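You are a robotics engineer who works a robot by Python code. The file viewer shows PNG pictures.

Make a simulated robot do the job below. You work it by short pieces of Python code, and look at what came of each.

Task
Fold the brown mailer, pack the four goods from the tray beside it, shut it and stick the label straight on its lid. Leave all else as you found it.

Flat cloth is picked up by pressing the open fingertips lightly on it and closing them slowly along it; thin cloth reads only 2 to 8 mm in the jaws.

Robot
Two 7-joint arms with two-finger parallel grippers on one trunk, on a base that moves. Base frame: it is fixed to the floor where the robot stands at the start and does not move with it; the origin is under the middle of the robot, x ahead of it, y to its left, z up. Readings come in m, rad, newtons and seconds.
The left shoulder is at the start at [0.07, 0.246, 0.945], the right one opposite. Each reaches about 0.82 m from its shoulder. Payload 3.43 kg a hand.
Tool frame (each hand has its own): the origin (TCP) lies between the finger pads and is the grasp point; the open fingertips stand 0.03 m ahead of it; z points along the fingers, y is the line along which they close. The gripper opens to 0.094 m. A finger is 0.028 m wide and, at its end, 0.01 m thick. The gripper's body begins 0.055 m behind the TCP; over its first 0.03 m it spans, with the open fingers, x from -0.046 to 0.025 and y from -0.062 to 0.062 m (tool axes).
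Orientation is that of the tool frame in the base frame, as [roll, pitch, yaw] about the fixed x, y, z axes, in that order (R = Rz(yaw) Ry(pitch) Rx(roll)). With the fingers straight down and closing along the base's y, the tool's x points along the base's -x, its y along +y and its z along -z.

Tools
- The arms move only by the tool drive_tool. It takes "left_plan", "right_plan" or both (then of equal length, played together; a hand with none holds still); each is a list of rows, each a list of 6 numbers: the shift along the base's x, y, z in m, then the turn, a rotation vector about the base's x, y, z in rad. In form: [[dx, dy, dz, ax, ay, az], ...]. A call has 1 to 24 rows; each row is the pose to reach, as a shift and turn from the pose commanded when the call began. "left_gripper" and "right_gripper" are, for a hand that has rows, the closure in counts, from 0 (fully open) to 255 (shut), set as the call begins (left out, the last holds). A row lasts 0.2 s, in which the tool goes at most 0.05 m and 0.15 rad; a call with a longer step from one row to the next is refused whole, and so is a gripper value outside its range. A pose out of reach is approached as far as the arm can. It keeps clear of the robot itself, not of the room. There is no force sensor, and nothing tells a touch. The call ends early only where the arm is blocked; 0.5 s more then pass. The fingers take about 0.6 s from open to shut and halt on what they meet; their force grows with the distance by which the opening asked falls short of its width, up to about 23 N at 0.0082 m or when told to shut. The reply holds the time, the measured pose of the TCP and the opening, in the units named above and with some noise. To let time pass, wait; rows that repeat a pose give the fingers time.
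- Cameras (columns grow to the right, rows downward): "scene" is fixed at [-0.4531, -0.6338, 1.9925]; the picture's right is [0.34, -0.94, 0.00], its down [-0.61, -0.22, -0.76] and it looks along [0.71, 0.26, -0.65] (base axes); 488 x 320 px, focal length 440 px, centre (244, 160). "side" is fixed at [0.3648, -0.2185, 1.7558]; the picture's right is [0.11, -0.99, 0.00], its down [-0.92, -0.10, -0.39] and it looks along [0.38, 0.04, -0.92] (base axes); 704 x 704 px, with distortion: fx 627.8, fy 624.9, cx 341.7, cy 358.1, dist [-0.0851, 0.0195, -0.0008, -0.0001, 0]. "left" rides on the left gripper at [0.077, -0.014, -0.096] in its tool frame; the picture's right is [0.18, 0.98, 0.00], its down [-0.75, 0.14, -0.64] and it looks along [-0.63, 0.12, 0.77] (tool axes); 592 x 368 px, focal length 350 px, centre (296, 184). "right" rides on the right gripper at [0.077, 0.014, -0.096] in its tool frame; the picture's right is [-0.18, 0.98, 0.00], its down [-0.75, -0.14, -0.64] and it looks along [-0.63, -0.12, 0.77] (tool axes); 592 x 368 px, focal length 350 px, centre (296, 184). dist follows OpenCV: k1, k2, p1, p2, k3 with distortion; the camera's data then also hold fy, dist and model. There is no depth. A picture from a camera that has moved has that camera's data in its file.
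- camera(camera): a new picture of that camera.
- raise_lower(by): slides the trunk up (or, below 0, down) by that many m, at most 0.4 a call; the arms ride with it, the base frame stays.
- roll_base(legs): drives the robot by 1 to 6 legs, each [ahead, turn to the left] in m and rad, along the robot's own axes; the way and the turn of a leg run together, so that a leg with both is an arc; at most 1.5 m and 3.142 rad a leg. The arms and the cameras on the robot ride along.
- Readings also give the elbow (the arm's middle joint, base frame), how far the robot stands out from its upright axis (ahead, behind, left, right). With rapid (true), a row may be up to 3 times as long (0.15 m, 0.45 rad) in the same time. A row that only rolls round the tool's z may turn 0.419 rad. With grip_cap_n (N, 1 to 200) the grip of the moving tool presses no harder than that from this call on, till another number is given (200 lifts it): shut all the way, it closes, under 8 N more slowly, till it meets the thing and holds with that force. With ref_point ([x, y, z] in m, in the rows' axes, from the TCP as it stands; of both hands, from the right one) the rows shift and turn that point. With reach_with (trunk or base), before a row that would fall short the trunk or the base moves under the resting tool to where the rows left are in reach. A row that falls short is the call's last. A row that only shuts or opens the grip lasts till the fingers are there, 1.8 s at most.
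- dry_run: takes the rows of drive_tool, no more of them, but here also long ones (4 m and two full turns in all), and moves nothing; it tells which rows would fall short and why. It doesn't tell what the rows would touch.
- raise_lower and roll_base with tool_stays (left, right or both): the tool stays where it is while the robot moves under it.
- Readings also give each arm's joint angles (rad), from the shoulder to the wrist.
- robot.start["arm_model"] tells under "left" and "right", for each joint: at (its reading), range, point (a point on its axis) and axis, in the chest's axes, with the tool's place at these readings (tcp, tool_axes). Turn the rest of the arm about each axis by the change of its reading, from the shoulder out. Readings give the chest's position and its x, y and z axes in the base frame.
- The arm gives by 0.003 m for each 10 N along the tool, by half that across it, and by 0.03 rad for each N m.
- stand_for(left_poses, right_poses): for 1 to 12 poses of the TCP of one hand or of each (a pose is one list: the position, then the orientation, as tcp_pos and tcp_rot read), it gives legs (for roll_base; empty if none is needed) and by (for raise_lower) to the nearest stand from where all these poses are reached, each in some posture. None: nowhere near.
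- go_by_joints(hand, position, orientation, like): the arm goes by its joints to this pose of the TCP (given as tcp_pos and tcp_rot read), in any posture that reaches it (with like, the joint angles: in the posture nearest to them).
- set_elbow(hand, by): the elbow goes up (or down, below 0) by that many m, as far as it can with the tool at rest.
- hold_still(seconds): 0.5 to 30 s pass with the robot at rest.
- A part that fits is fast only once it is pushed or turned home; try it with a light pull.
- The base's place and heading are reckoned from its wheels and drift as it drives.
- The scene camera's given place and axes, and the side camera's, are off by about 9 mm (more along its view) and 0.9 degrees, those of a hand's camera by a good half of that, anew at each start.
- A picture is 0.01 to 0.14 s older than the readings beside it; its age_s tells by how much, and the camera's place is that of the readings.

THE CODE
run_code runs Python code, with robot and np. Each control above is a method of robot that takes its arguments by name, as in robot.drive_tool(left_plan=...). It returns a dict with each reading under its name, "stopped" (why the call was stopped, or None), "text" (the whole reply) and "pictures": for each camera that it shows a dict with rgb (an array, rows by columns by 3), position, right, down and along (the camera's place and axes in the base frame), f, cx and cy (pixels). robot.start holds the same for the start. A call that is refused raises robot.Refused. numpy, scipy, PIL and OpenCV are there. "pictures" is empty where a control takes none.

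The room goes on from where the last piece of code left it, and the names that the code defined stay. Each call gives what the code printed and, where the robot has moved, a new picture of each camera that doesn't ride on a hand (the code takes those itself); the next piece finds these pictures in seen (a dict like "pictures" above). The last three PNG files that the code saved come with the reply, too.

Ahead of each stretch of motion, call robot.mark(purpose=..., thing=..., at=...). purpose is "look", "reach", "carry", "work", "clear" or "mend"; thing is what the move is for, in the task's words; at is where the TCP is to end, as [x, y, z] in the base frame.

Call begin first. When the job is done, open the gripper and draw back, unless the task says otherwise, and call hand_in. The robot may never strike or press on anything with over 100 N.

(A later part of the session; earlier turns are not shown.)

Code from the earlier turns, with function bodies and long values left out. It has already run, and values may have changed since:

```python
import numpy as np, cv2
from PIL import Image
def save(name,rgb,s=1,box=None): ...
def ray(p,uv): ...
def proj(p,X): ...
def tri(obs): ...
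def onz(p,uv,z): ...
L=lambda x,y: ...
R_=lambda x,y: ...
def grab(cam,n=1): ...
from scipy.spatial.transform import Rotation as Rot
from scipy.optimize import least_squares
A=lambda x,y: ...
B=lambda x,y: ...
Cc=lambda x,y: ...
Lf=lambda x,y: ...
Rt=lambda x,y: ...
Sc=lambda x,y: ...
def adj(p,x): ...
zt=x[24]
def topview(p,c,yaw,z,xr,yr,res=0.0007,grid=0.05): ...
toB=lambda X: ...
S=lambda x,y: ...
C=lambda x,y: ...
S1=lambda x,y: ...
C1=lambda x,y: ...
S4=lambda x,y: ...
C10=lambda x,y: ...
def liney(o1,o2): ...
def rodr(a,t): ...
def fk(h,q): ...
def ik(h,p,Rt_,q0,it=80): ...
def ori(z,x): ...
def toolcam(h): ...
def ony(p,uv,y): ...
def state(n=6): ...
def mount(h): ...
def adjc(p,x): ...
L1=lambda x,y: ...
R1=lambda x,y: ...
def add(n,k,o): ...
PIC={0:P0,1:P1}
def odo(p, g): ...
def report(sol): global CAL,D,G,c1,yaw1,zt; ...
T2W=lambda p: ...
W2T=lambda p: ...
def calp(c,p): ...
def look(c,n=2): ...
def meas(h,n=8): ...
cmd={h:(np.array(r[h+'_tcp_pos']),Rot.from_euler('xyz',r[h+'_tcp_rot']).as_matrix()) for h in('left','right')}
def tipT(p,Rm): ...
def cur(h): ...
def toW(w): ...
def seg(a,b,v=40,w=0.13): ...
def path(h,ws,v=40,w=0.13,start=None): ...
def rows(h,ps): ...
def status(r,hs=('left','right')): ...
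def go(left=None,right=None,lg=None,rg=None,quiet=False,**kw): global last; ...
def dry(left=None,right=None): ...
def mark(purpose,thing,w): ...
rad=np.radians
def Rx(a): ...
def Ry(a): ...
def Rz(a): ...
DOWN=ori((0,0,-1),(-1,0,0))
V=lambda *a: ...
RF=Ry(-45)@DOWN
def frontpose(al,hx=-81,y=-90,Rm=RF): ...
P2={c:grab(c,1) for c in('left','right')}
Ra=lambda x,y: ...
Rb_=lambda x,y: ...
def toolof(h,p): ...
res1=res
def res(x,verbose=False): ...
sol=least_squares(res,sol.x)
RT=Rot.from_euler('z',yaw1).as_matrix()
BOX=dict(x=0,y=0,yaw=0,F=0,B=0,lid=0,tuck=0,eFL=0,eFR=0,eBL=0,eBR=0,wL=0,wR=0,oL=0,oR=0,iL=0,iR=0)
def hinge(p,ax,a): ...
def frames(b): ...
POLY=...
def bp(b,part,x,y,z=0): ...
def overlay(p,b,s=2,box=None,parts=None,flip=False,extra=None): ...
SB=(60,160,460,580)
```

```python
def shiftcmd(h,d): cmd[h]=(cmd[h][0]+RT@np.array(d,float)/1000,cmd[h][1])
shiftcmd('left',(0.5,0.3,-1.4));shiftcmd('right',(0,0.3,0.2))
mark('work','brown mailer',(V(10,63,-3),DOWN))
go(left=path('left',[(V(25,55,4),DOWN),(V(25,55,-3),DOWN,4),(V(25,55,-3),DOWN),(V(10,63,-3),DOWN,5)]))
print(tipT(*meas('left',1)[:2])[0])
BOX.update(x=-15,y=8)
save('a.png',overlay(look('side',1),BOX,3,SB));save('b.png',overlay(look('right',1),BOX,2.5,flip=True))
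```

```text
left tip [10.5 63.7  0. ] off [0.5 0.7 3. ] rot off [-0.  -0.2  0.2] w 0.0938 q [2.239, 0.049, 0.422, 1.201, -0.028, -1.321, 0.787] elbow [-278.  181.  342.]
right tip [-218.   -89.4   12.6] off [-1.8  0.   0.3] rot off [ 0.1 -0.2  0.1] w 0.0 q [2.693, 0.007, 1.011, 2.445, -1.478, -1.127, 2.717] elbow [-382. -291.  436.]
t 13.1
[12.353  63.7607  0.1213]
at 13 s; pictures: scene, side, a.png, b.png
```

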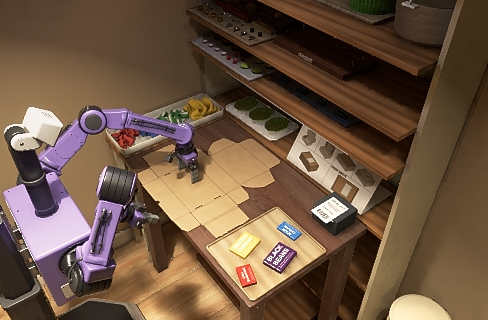

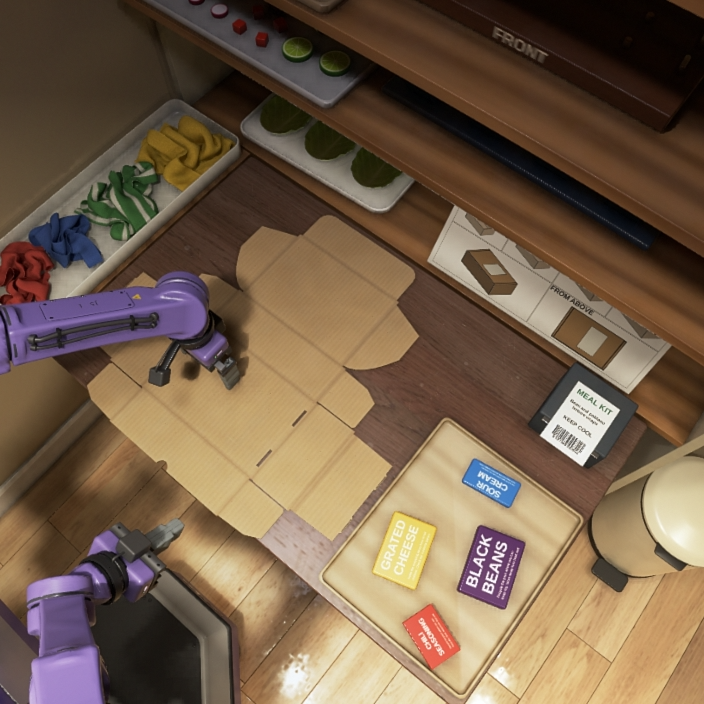

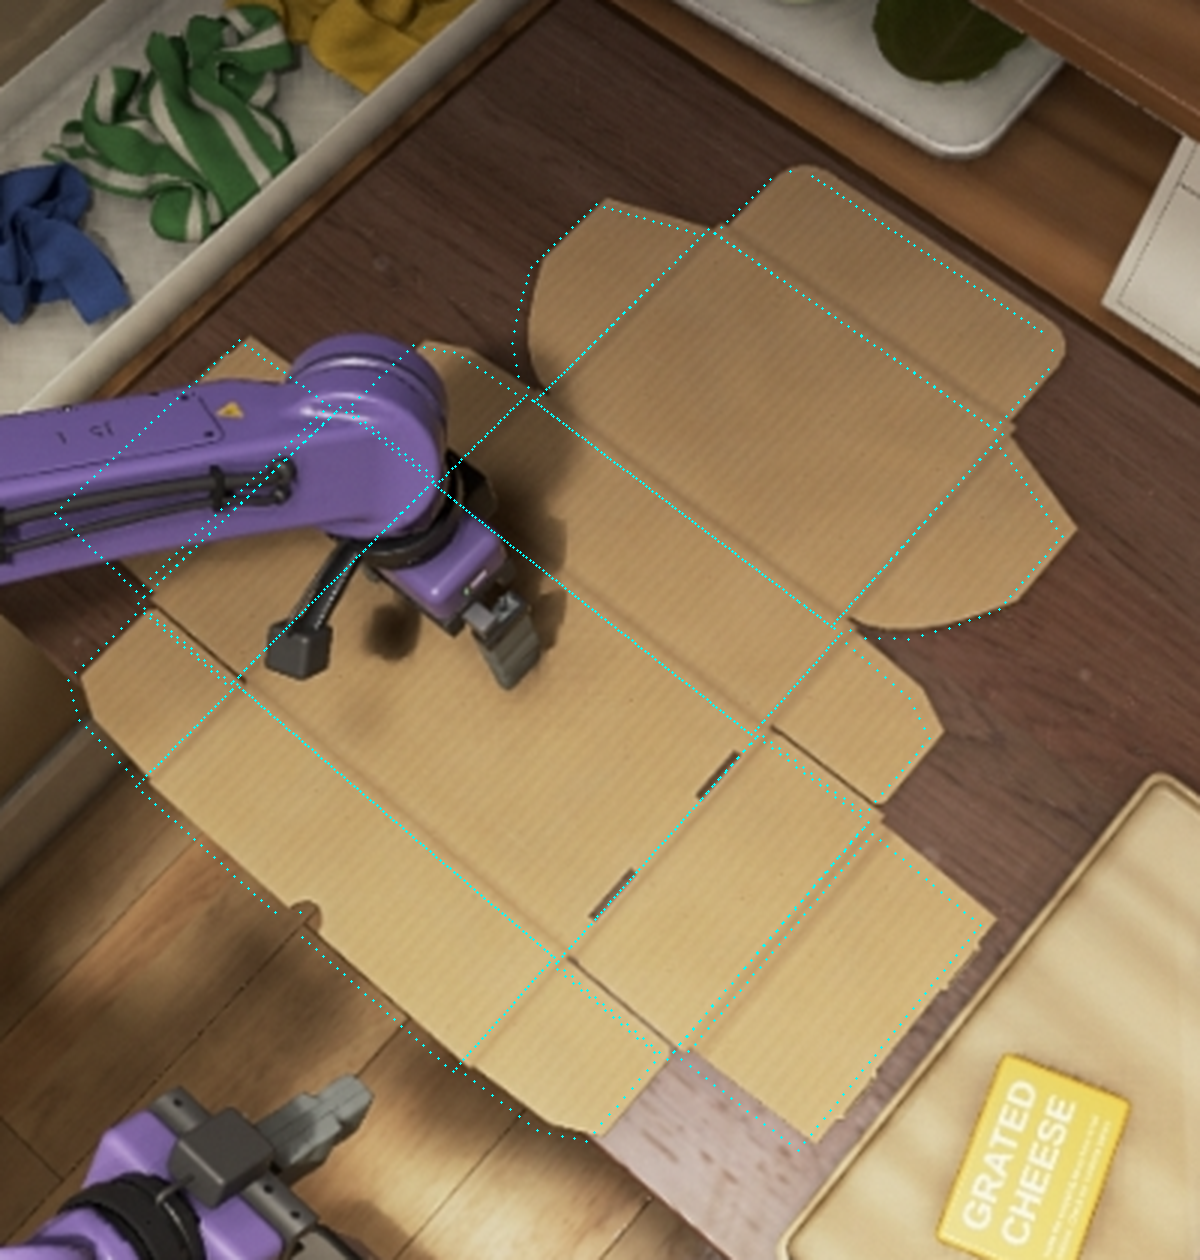

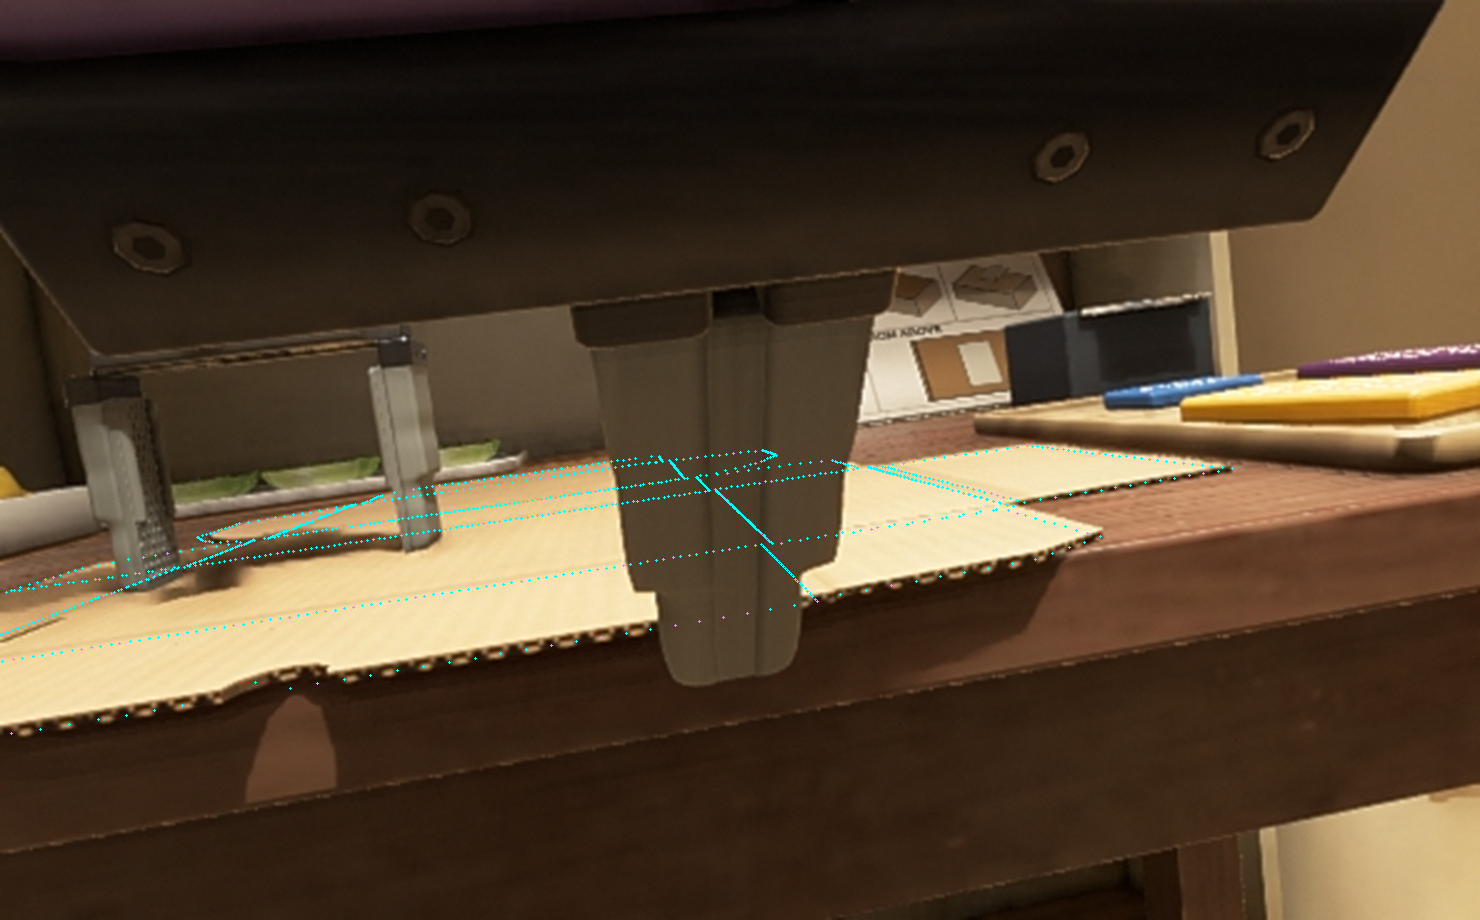

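```python
from scipy.ndimage import gaussian_filter,map_coordinates
from scipy.optimize import minimize
def edgepts(parts):
    out={}
    for k in parts:
        L=np.array(POLY[k]+POLY[k][:1],float);ps=[];ts=[]
        for i in range(len(L)-1):
            n=max(1,int(np.linalg.norm(L[i+1]-L[i])/4));t=(L[i+1]-L[i])/np.linalg.norm(L[i+1]-L[i])
            for j in range(n): ps.append(L[i]+(L[i+1]-L[i])*(j+.5)/n);ts.append(t)
        out[k]=(np.array(ps),np.array(ts))
    return out
def autofit(ps,b,keys,parts,sig=(3,1.5,.8)):
    E=edgepts(parts);x=np.array([b[k] for k in keys],float)
    for s in sig:
        Gs=[]
        for p in ps:
            g=np.log(p['rgb'].astype(float).mean(2)+20);Gs.append((gaussian_filter(g,s,order=(0,1))*s,gaussian_filter(g,s,order=(1,0))*s))
        def cost(x):
            f=frames({**b,**dict(zip(keys,x))});c=0
            A_=np.concatenate([E[k][0]@f[k][:3,:2].T+f[k][:3,3] for k in E]);Tn=np.concatenate([E[k][1]@f[k][:3,:2].T for k in E])
            for p,(gx,gy) in zip(ps,Gs):
                u=proj(p,T2W(A_));t=proj(p,T2W(A_+Tn))-u;t/=np.linalg.norm(t,axis=1)[:,None]+1e-9;co=[u[:,1]-.5,u[:,0]-.5]
                c-=np.tanh(8*np.abs(map_coordinates(gx,co,order=1)*-t[:,1]+map_coordinates(gy,co,order=1)*t[:,0])).mean()
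            return c
        st=np.array([0.3 if k=='yaw' else 1.5 for k in keys])*s
        x=minimize(cost,x,method='Nelder-Mead',options=dict(initial_simplex=np.vstack([x,x+np.diag(st)]),xatol=.02,fatol=1e-5,maxiter=600)).x
    return {k:round(float(v),2) for k,v in zip(keys,x)}
BOX.update(x=-9,y=5);BOX.update(autofit([look('side',1)],BOX,['x','y','yaw'],list(POLY)));print(BOX)
hx=-81.5+BOX['x'];yF=-85
p0=frontpose(0,hx,yF);pre=(p0[0]+V(-1,0,-10),RF)
mark('work','front wall of the mailer',frontpose(100,hx,yF))
pl=path('right',[pre+(20,)])+[frontpose(a,hx,yF) for a in list(range(0,101,10))+[100,90,80,70]]
dry(right=pl)
go(right=pl)
save('a.png',overlay(look('side',1),{**BOX,'F':70},3,SB));save('b.png',overlay(look('right',1),{**BOX,'F':70},2,flip=True));save('c.png',overlay(look('scene',1),None,6,(100,120,260,260)))
```

```text
{'x': -6.92, 'y': 5.86, 'yaw': -0.01, 'F': 0, 'B': 0, 'lid': 0, 'tuck': 0, 'eFL': 0, 'eFR': 0, 'eBL': 0, 'eBR': 0, 'wL': 0, 'wR': 0, 'oL': 0, 'oR': 0, 'iL': 0, 'iR': 0}
every row is in reach
left tip [ 9.9 63.7 -0.6] off [-0.1  0.7  2.4] rot off [-0.1 -0.2  0.2] w 0.0941 q [2.241, 0.049, 0.421, 1.206, -0.028, -1.321, 0.789] elbow [-281.  181.  343.]
right tip [-120.5  -85.    53.6] off [ 2.4 -0.  -0.2] rot off [ 0.1 -0.2  0.1] w 0.0 q [2.623, 0.12, 0.887, 2.196, -1.461, -1.045, 2.327] elbow [-364. -326.  426.]
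t 17.5
at 17 s; pictures: scene, side, a.png, b.png, c.png
```

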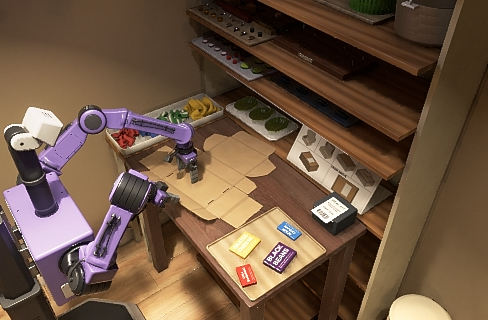

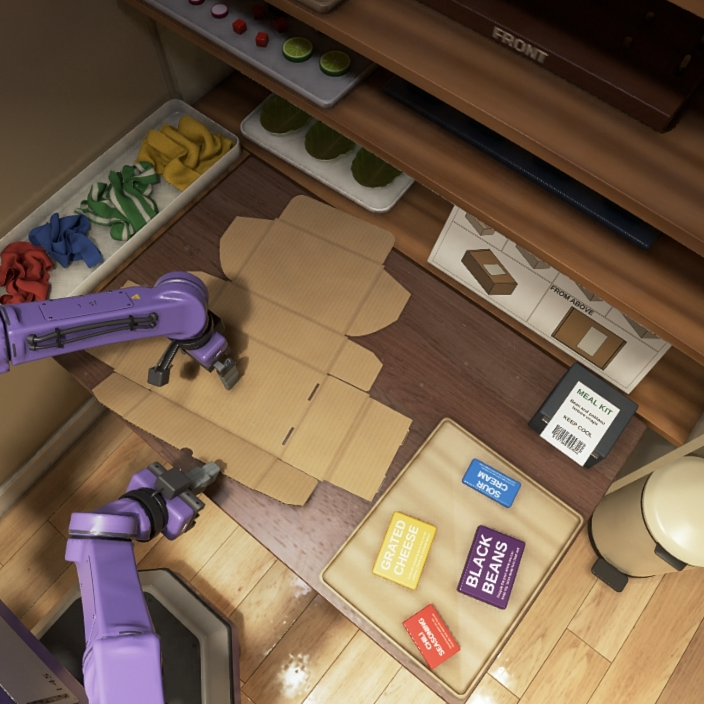

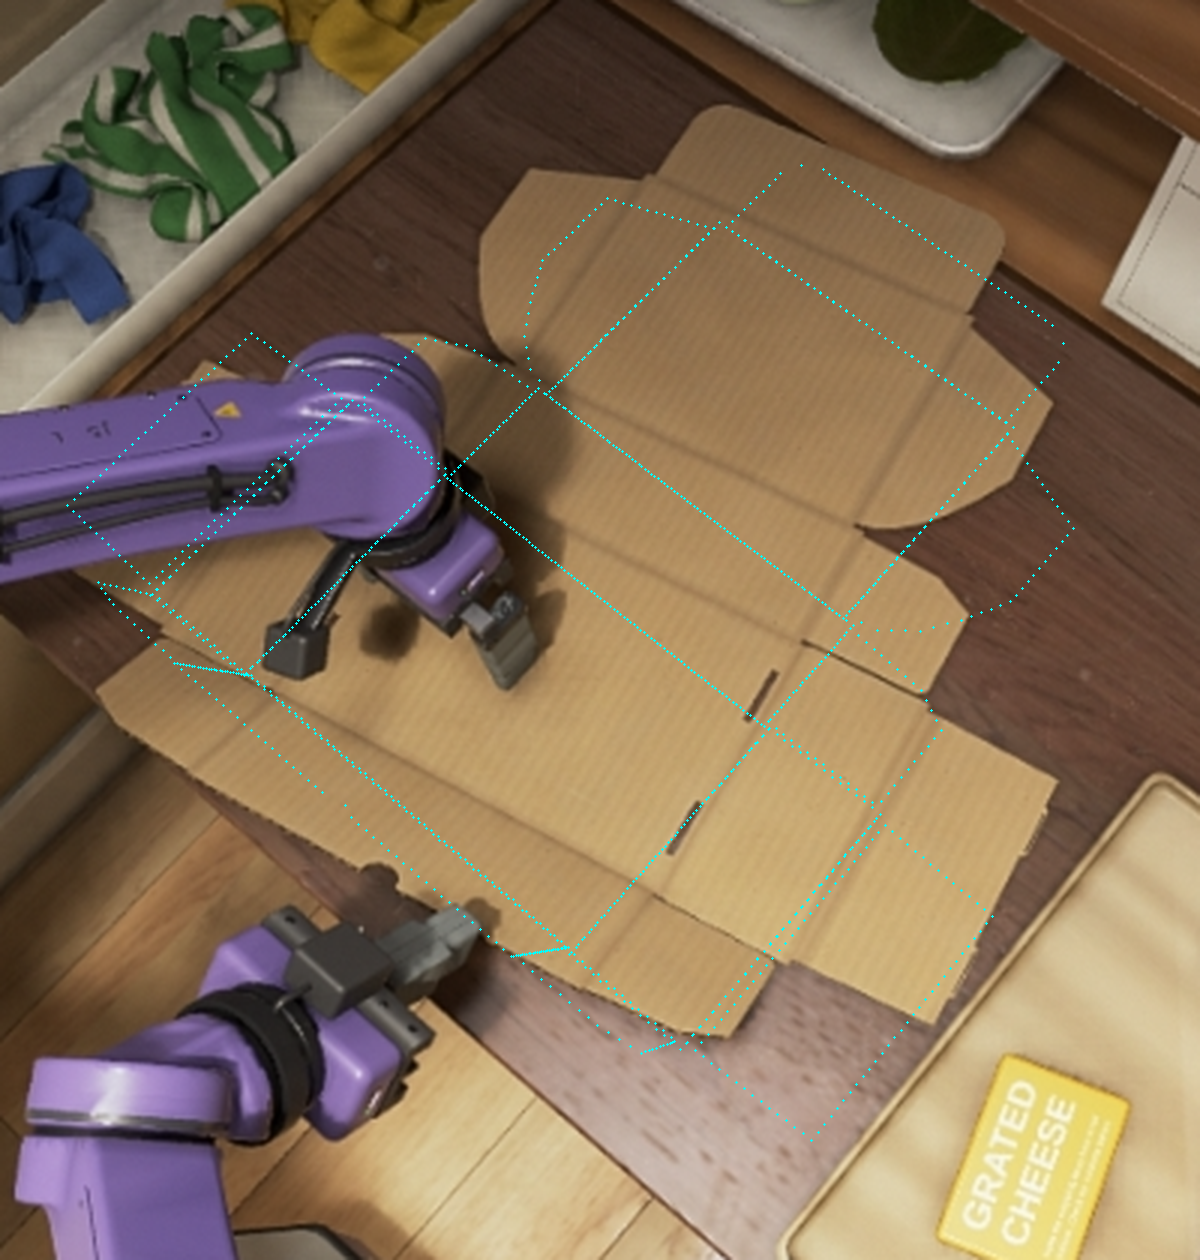

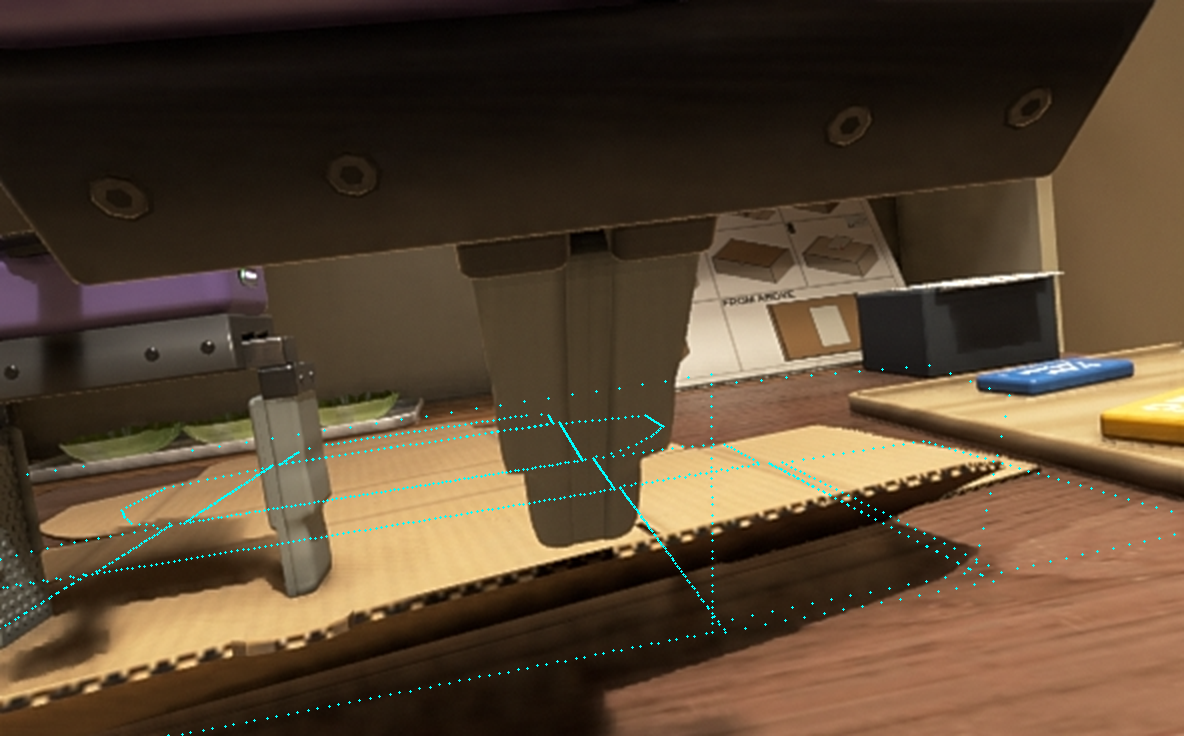

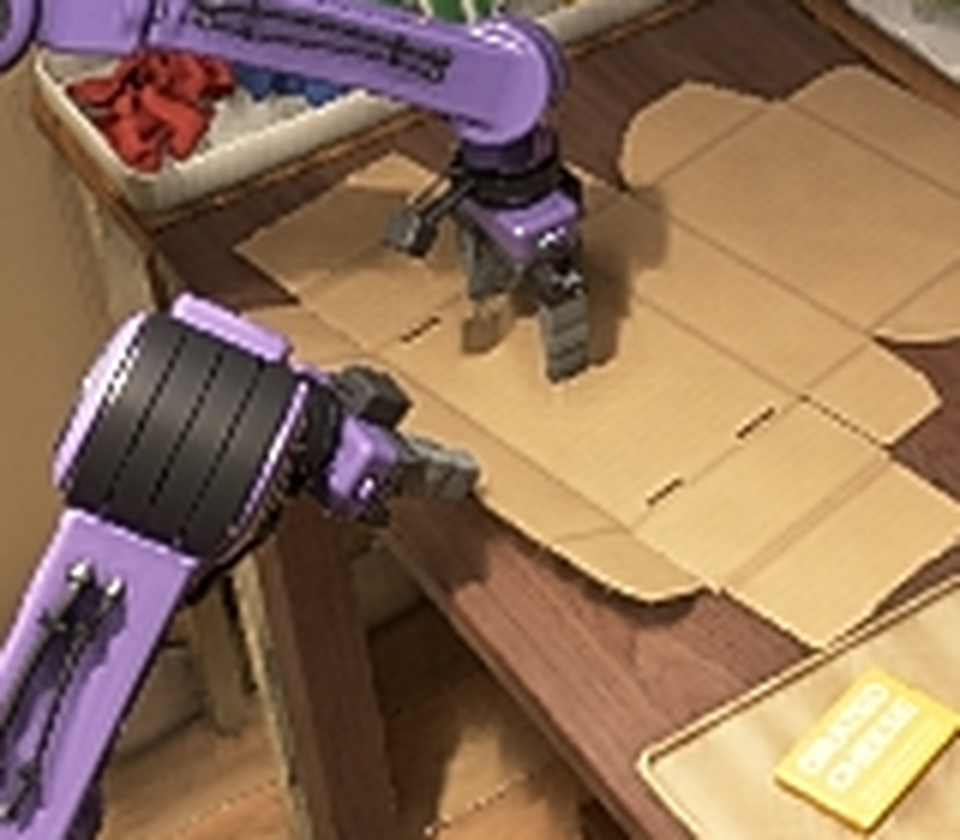

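```python
def fitpts(obs,b,keys):
    def r_(x):
        bb={**b,**dict(zip(keys,x))};return np.concatenate([proj(p,T2W(bp(bb,part,*xy)))[0]-uv for p,uv,part,xy in obs])
    s=least_squares(r_,[b[k] for k in keys]);print('res',s.fun.round(1));return {k:round(float(v),2) for k,v in zip(keys,s.x)}
ps=look('side',1);pr=look('right',1);pc=look('scene',1)
sb=lambda x,y:(x/3+SB[0],y/3+SB[1])
old=dict(BOX)
BOX.update(fitpts([(ps,sb(1053,403),'wR',(289,-183.5)),(ps,sb(528,169),'wL',(289,183)),(ps,sb(1058,780),'iR',(76,-287.5)),(ps,sb(935,1024),'iR',(-76,-287.5)),(ps,sb(97,691),'eFL',(-142,200.3)),(ps,sb(728,1036),'eFR',(-142,-200.3)),(ps,sb(803,642),'base',(83,-124)),(ps,sb(655,895),'base',(-84,-124))],BOX,['x','y','yaw','F']))
print(BOX)
BOX.update(autofit([ps],BOX,['x','y','yaw','F'],list(POLY),sig=(1.2,.8)));print(BOX)
Rm=Rz(BOX['yaw']-old['yaw'])[:2,:2];print('pivot',np.linalg.solve(np.eye(2)-Rm,np.array([BOX['x'],BOX['y']])-Rm@[old['x'],old['y']]))
save('a.png',overlay(ps,BOX,3,SB));save('b.png',overlay(pr,BOX,2,flip=True));save('c.png',overlay(look('left',1),BOX,2,flip=True))
```

```text
res [-0.4 -0.2  1.   0.2 -0.2 -0.2 -0.6 -0.   0.   0.3  0.8 -0.  -0.4 -0.2 -0.   0.3]
{'x': 20.47, 'y': 4.76, 'yaw': 11.55, 'F': 28.01, 'B': 0, 'lid': 0, 'tuck': 0, 'eFL': 0, 'eFR': 0, 'eBL': 0, 'eBR': 0, 'wL': 0, 'wR': 0, 'oL': 0, 'oR': 0, 'iL': 0, 'iR': 0}
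{'x': 20.82, 'y': 5.99, 'yaw': 11.42, 'F': 27.35, 'B': 0, 'lid': 0, 'tuck': 0, 'eFL': 0, 'eFR': 0, 'eBL': 0, 'eBR': 0, 'wL': 0, 'wR': 0, 'oL': 0, 'oR': 0, 'iL': 0, 'iR': 0}
pivot [  6.3005 144.5173]
at 17 s; pictures: a.png, b.png, c.png
```

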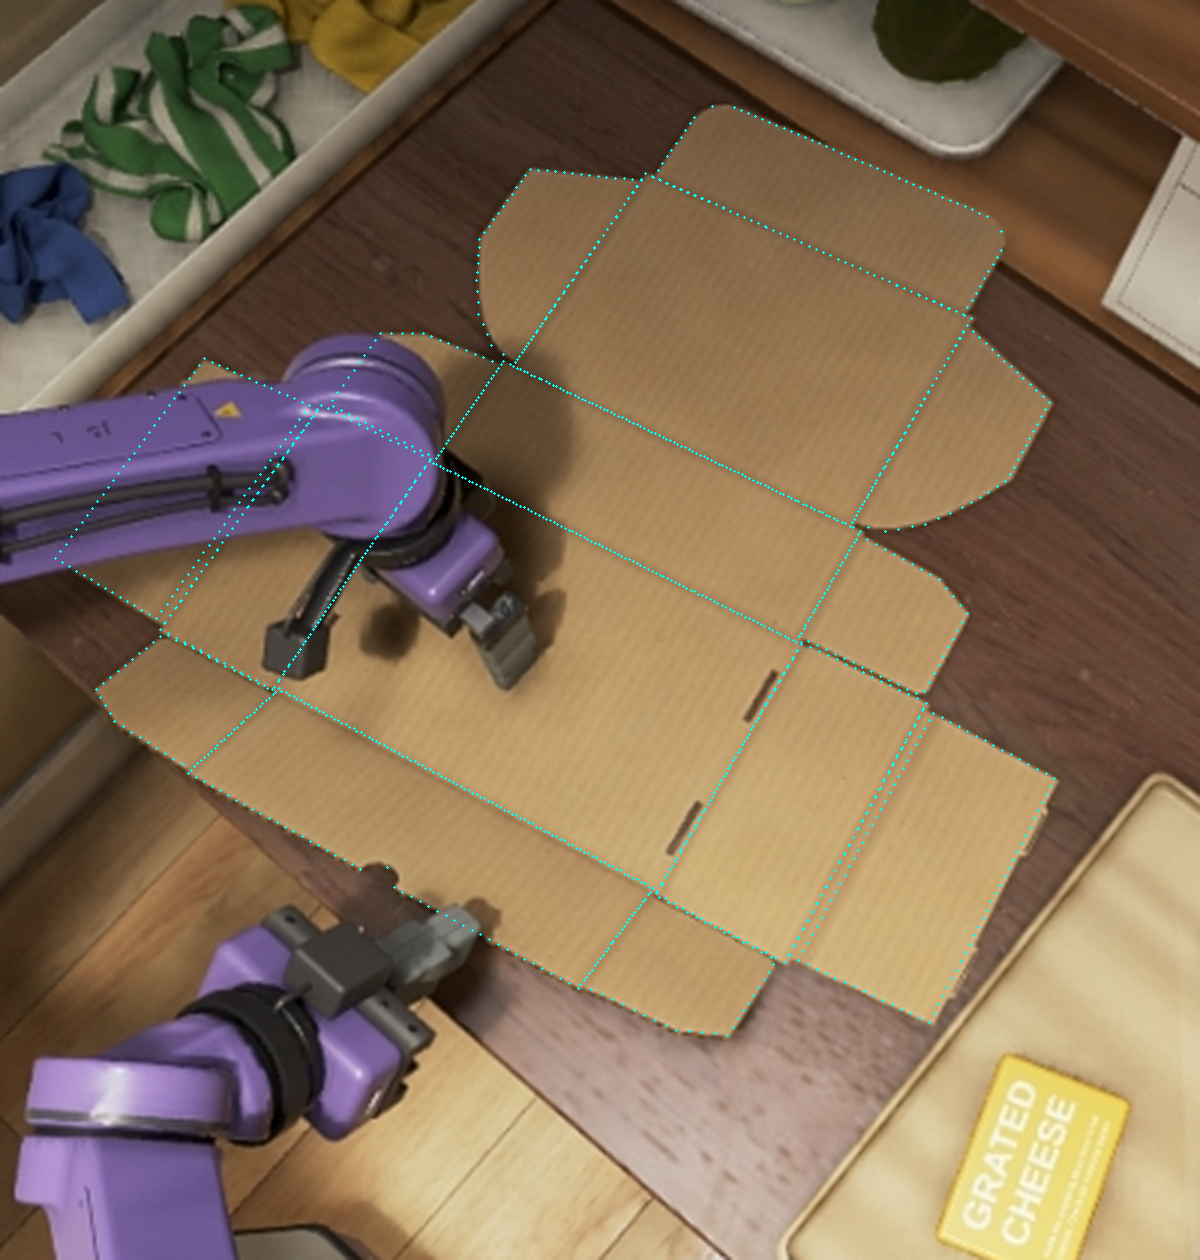

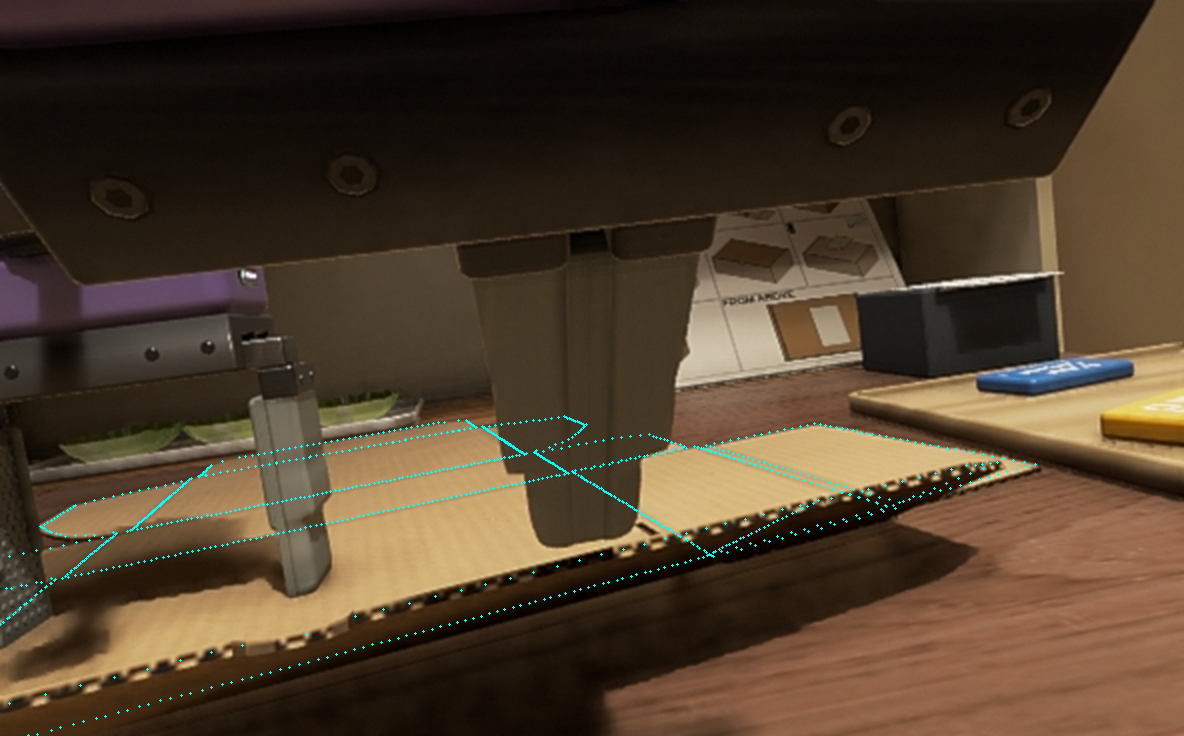

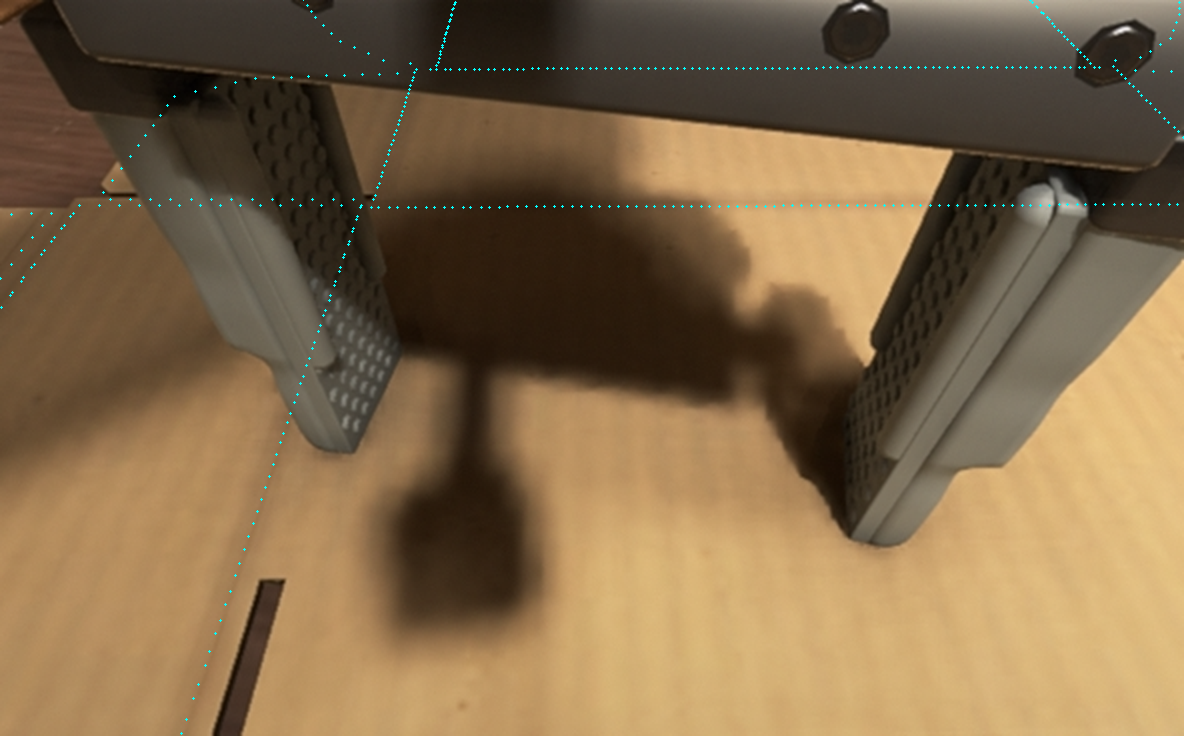

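```python
def B2T(w,b=None):
    b=b or BOX;Rm=Rz(b['yaw']);return (Rm@np.array(w[0],float)+[b['x'],b['y'],0],Rm@w[1])+tuple(w[2:])
def T2B(p,b=None):
    b=b or BOX;return Rz(b['yaw']).T@(np.array(p,float)-[b['x'],b['y'],0])
corner=lambda x,y,z,Rm=RF:(V(x,y,z)+14*Rm[:,0],Rm)
yF=-45
mark('mend','front wall of the mailer',B2T(frontpose(125,-81.5,yF)))
plR=path('right',[B2T(corner(-174,-55,50)),B2T(corner(-155,yF,23))],v=16)
plL=path('left',[(V(10,63,-8.5),DOWN)],v=3)
plR+=[B2T(frontpose(a,-81.5,yF)) for a in (27,35,44,53,62,71,80,90)]
go(left=plL,right=plR)
ps=look('side',1)
print(autofit([ps],{**BOX,'F':90},['x','y','yaw'],[k for k in POLY if k not in('F','eFL','eFR')]))
save('a.png',overlay(ps,{**BOX,'F':90},3,SB))
```

```text
left tip [ 9.9 63.7 -0.7] off [-0.1  0.7  7.8] rot off [-0.1 -0.3  0.2] w 0.0941 q [2.236, 0.049, 0.419, 1.199, -0.026, -1.321, 0.787] elbow [-281.  179.  338.]
right tip [-63.5 -56.8  59.2] off [-2.7 -0.4  0.9] rot off [-0.2 -0.1 -0. ] w 0.0 q [2.494, 0.161, 0.846, 2.011, -1.583, -0.869, 1.986] elbow [-333. -339.  401.]
t 20.8
{'x': 20.55, 'y': 3.27, 'yaw': 11.61}
at 21 s; pictures: scene, side, a.png
```

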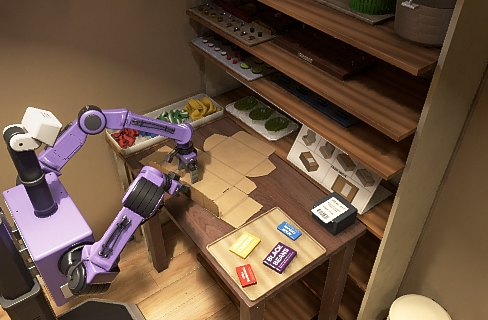

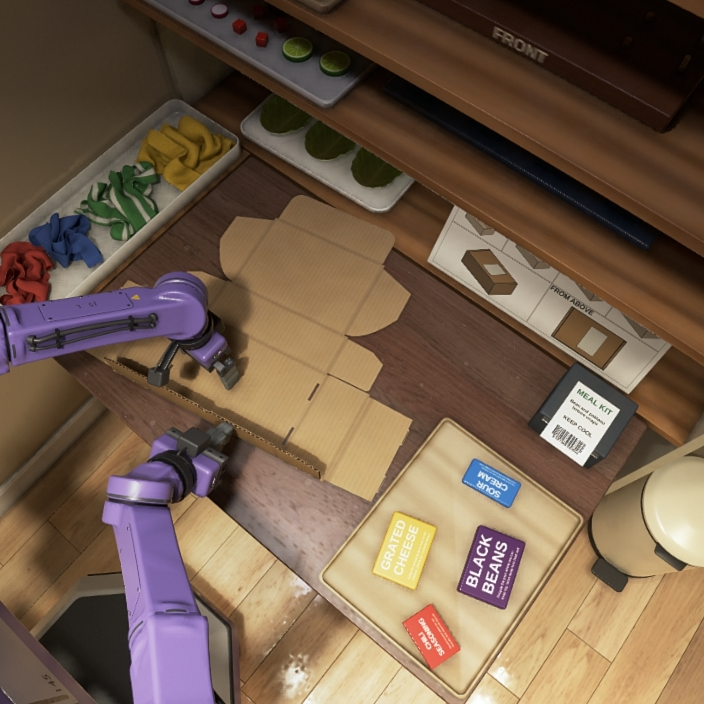

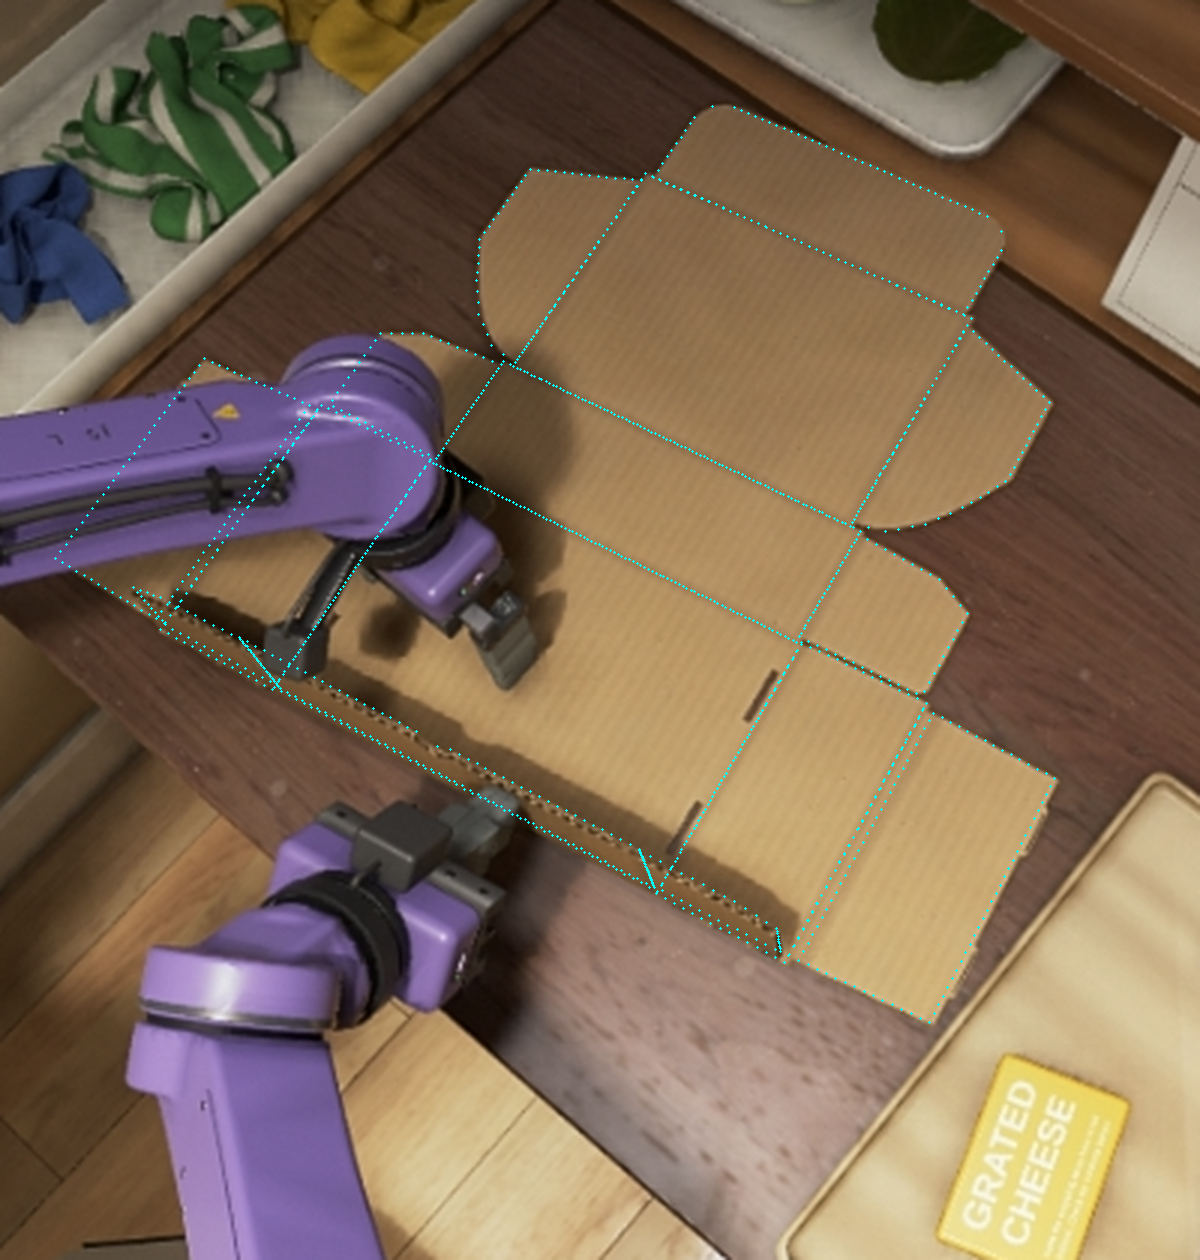

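```python
mark('work','front wall of the mailer',B2T(frontpose(128,-81.5,yF)))
go(right=[B2T(frontpose(a,-81.5,yF)) for a in (99,108,116,123,128,128)])
ps=look('side',1);print(autofit([ps],{**BOX,'F':126},['F'],['F','eFR','eFL']))
save('a.png',overlay(ps,{**BOX,'F':126},3,SB))
go(right=[B2T(frontpose(a,-81.5,yF)) for a in (115,100,85,70)])
ps=look('side',1);pr=look('right',1)
for f0 in(70,80,90):print(autofit([ps],{**BOX,'F':f0},['F'],['F','eFR','eFL']))
save('b.png',overlay(ps,None,3,SB));save('c.png',overlay(pr,None,2,flip=True))
```

```text
left tip [ 9.9 63.7 -0.7] off [-0.1  0.7  7.8] rot off [-0.1 -0.3  0.2] w 0.0941 q [2.236, 0.049, 0.419, 1.199, -0.026, -1.321, 0.787] elbow [-281.  179.  338.]
right tip [-22.7 -47.6  46.6] off [-3.7  0.3  2.3] rot off [ 0.  -0.3 -0.1] w 0.0 q [2.388, 0.117, 0.831, 1.85, -1.593, -0.841, 1.904] elbow [-311. -327.  380.]
t 22.5
{'F': 122.29}
left tip [ 9.9 63.7 -0.7] off [-0.1  0.7  7.8] rot off [-0.1 -0.3  0.2] w 0.0941 q [2.236, 0.047, 0.419, 1.199, -0.026, -1.319, 0.785] elbow [-281.  179.  338.]
right tip [-85.3 -59.1  53.6] off [-1.4  2.  -0.2] rot off [ 0.   0.1 -0.1] w 0.0 q [2.522, 0.166, 0.857, 2.091, -1.611, -0.892, 2.075] elbow [-340. -341.  406.]
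t 24.5
{'F': 70.62}
{'F': 79.66}
{'F': 79.65}
at 25 s; pictures: scene, side, a.png, b.png, c.png
```

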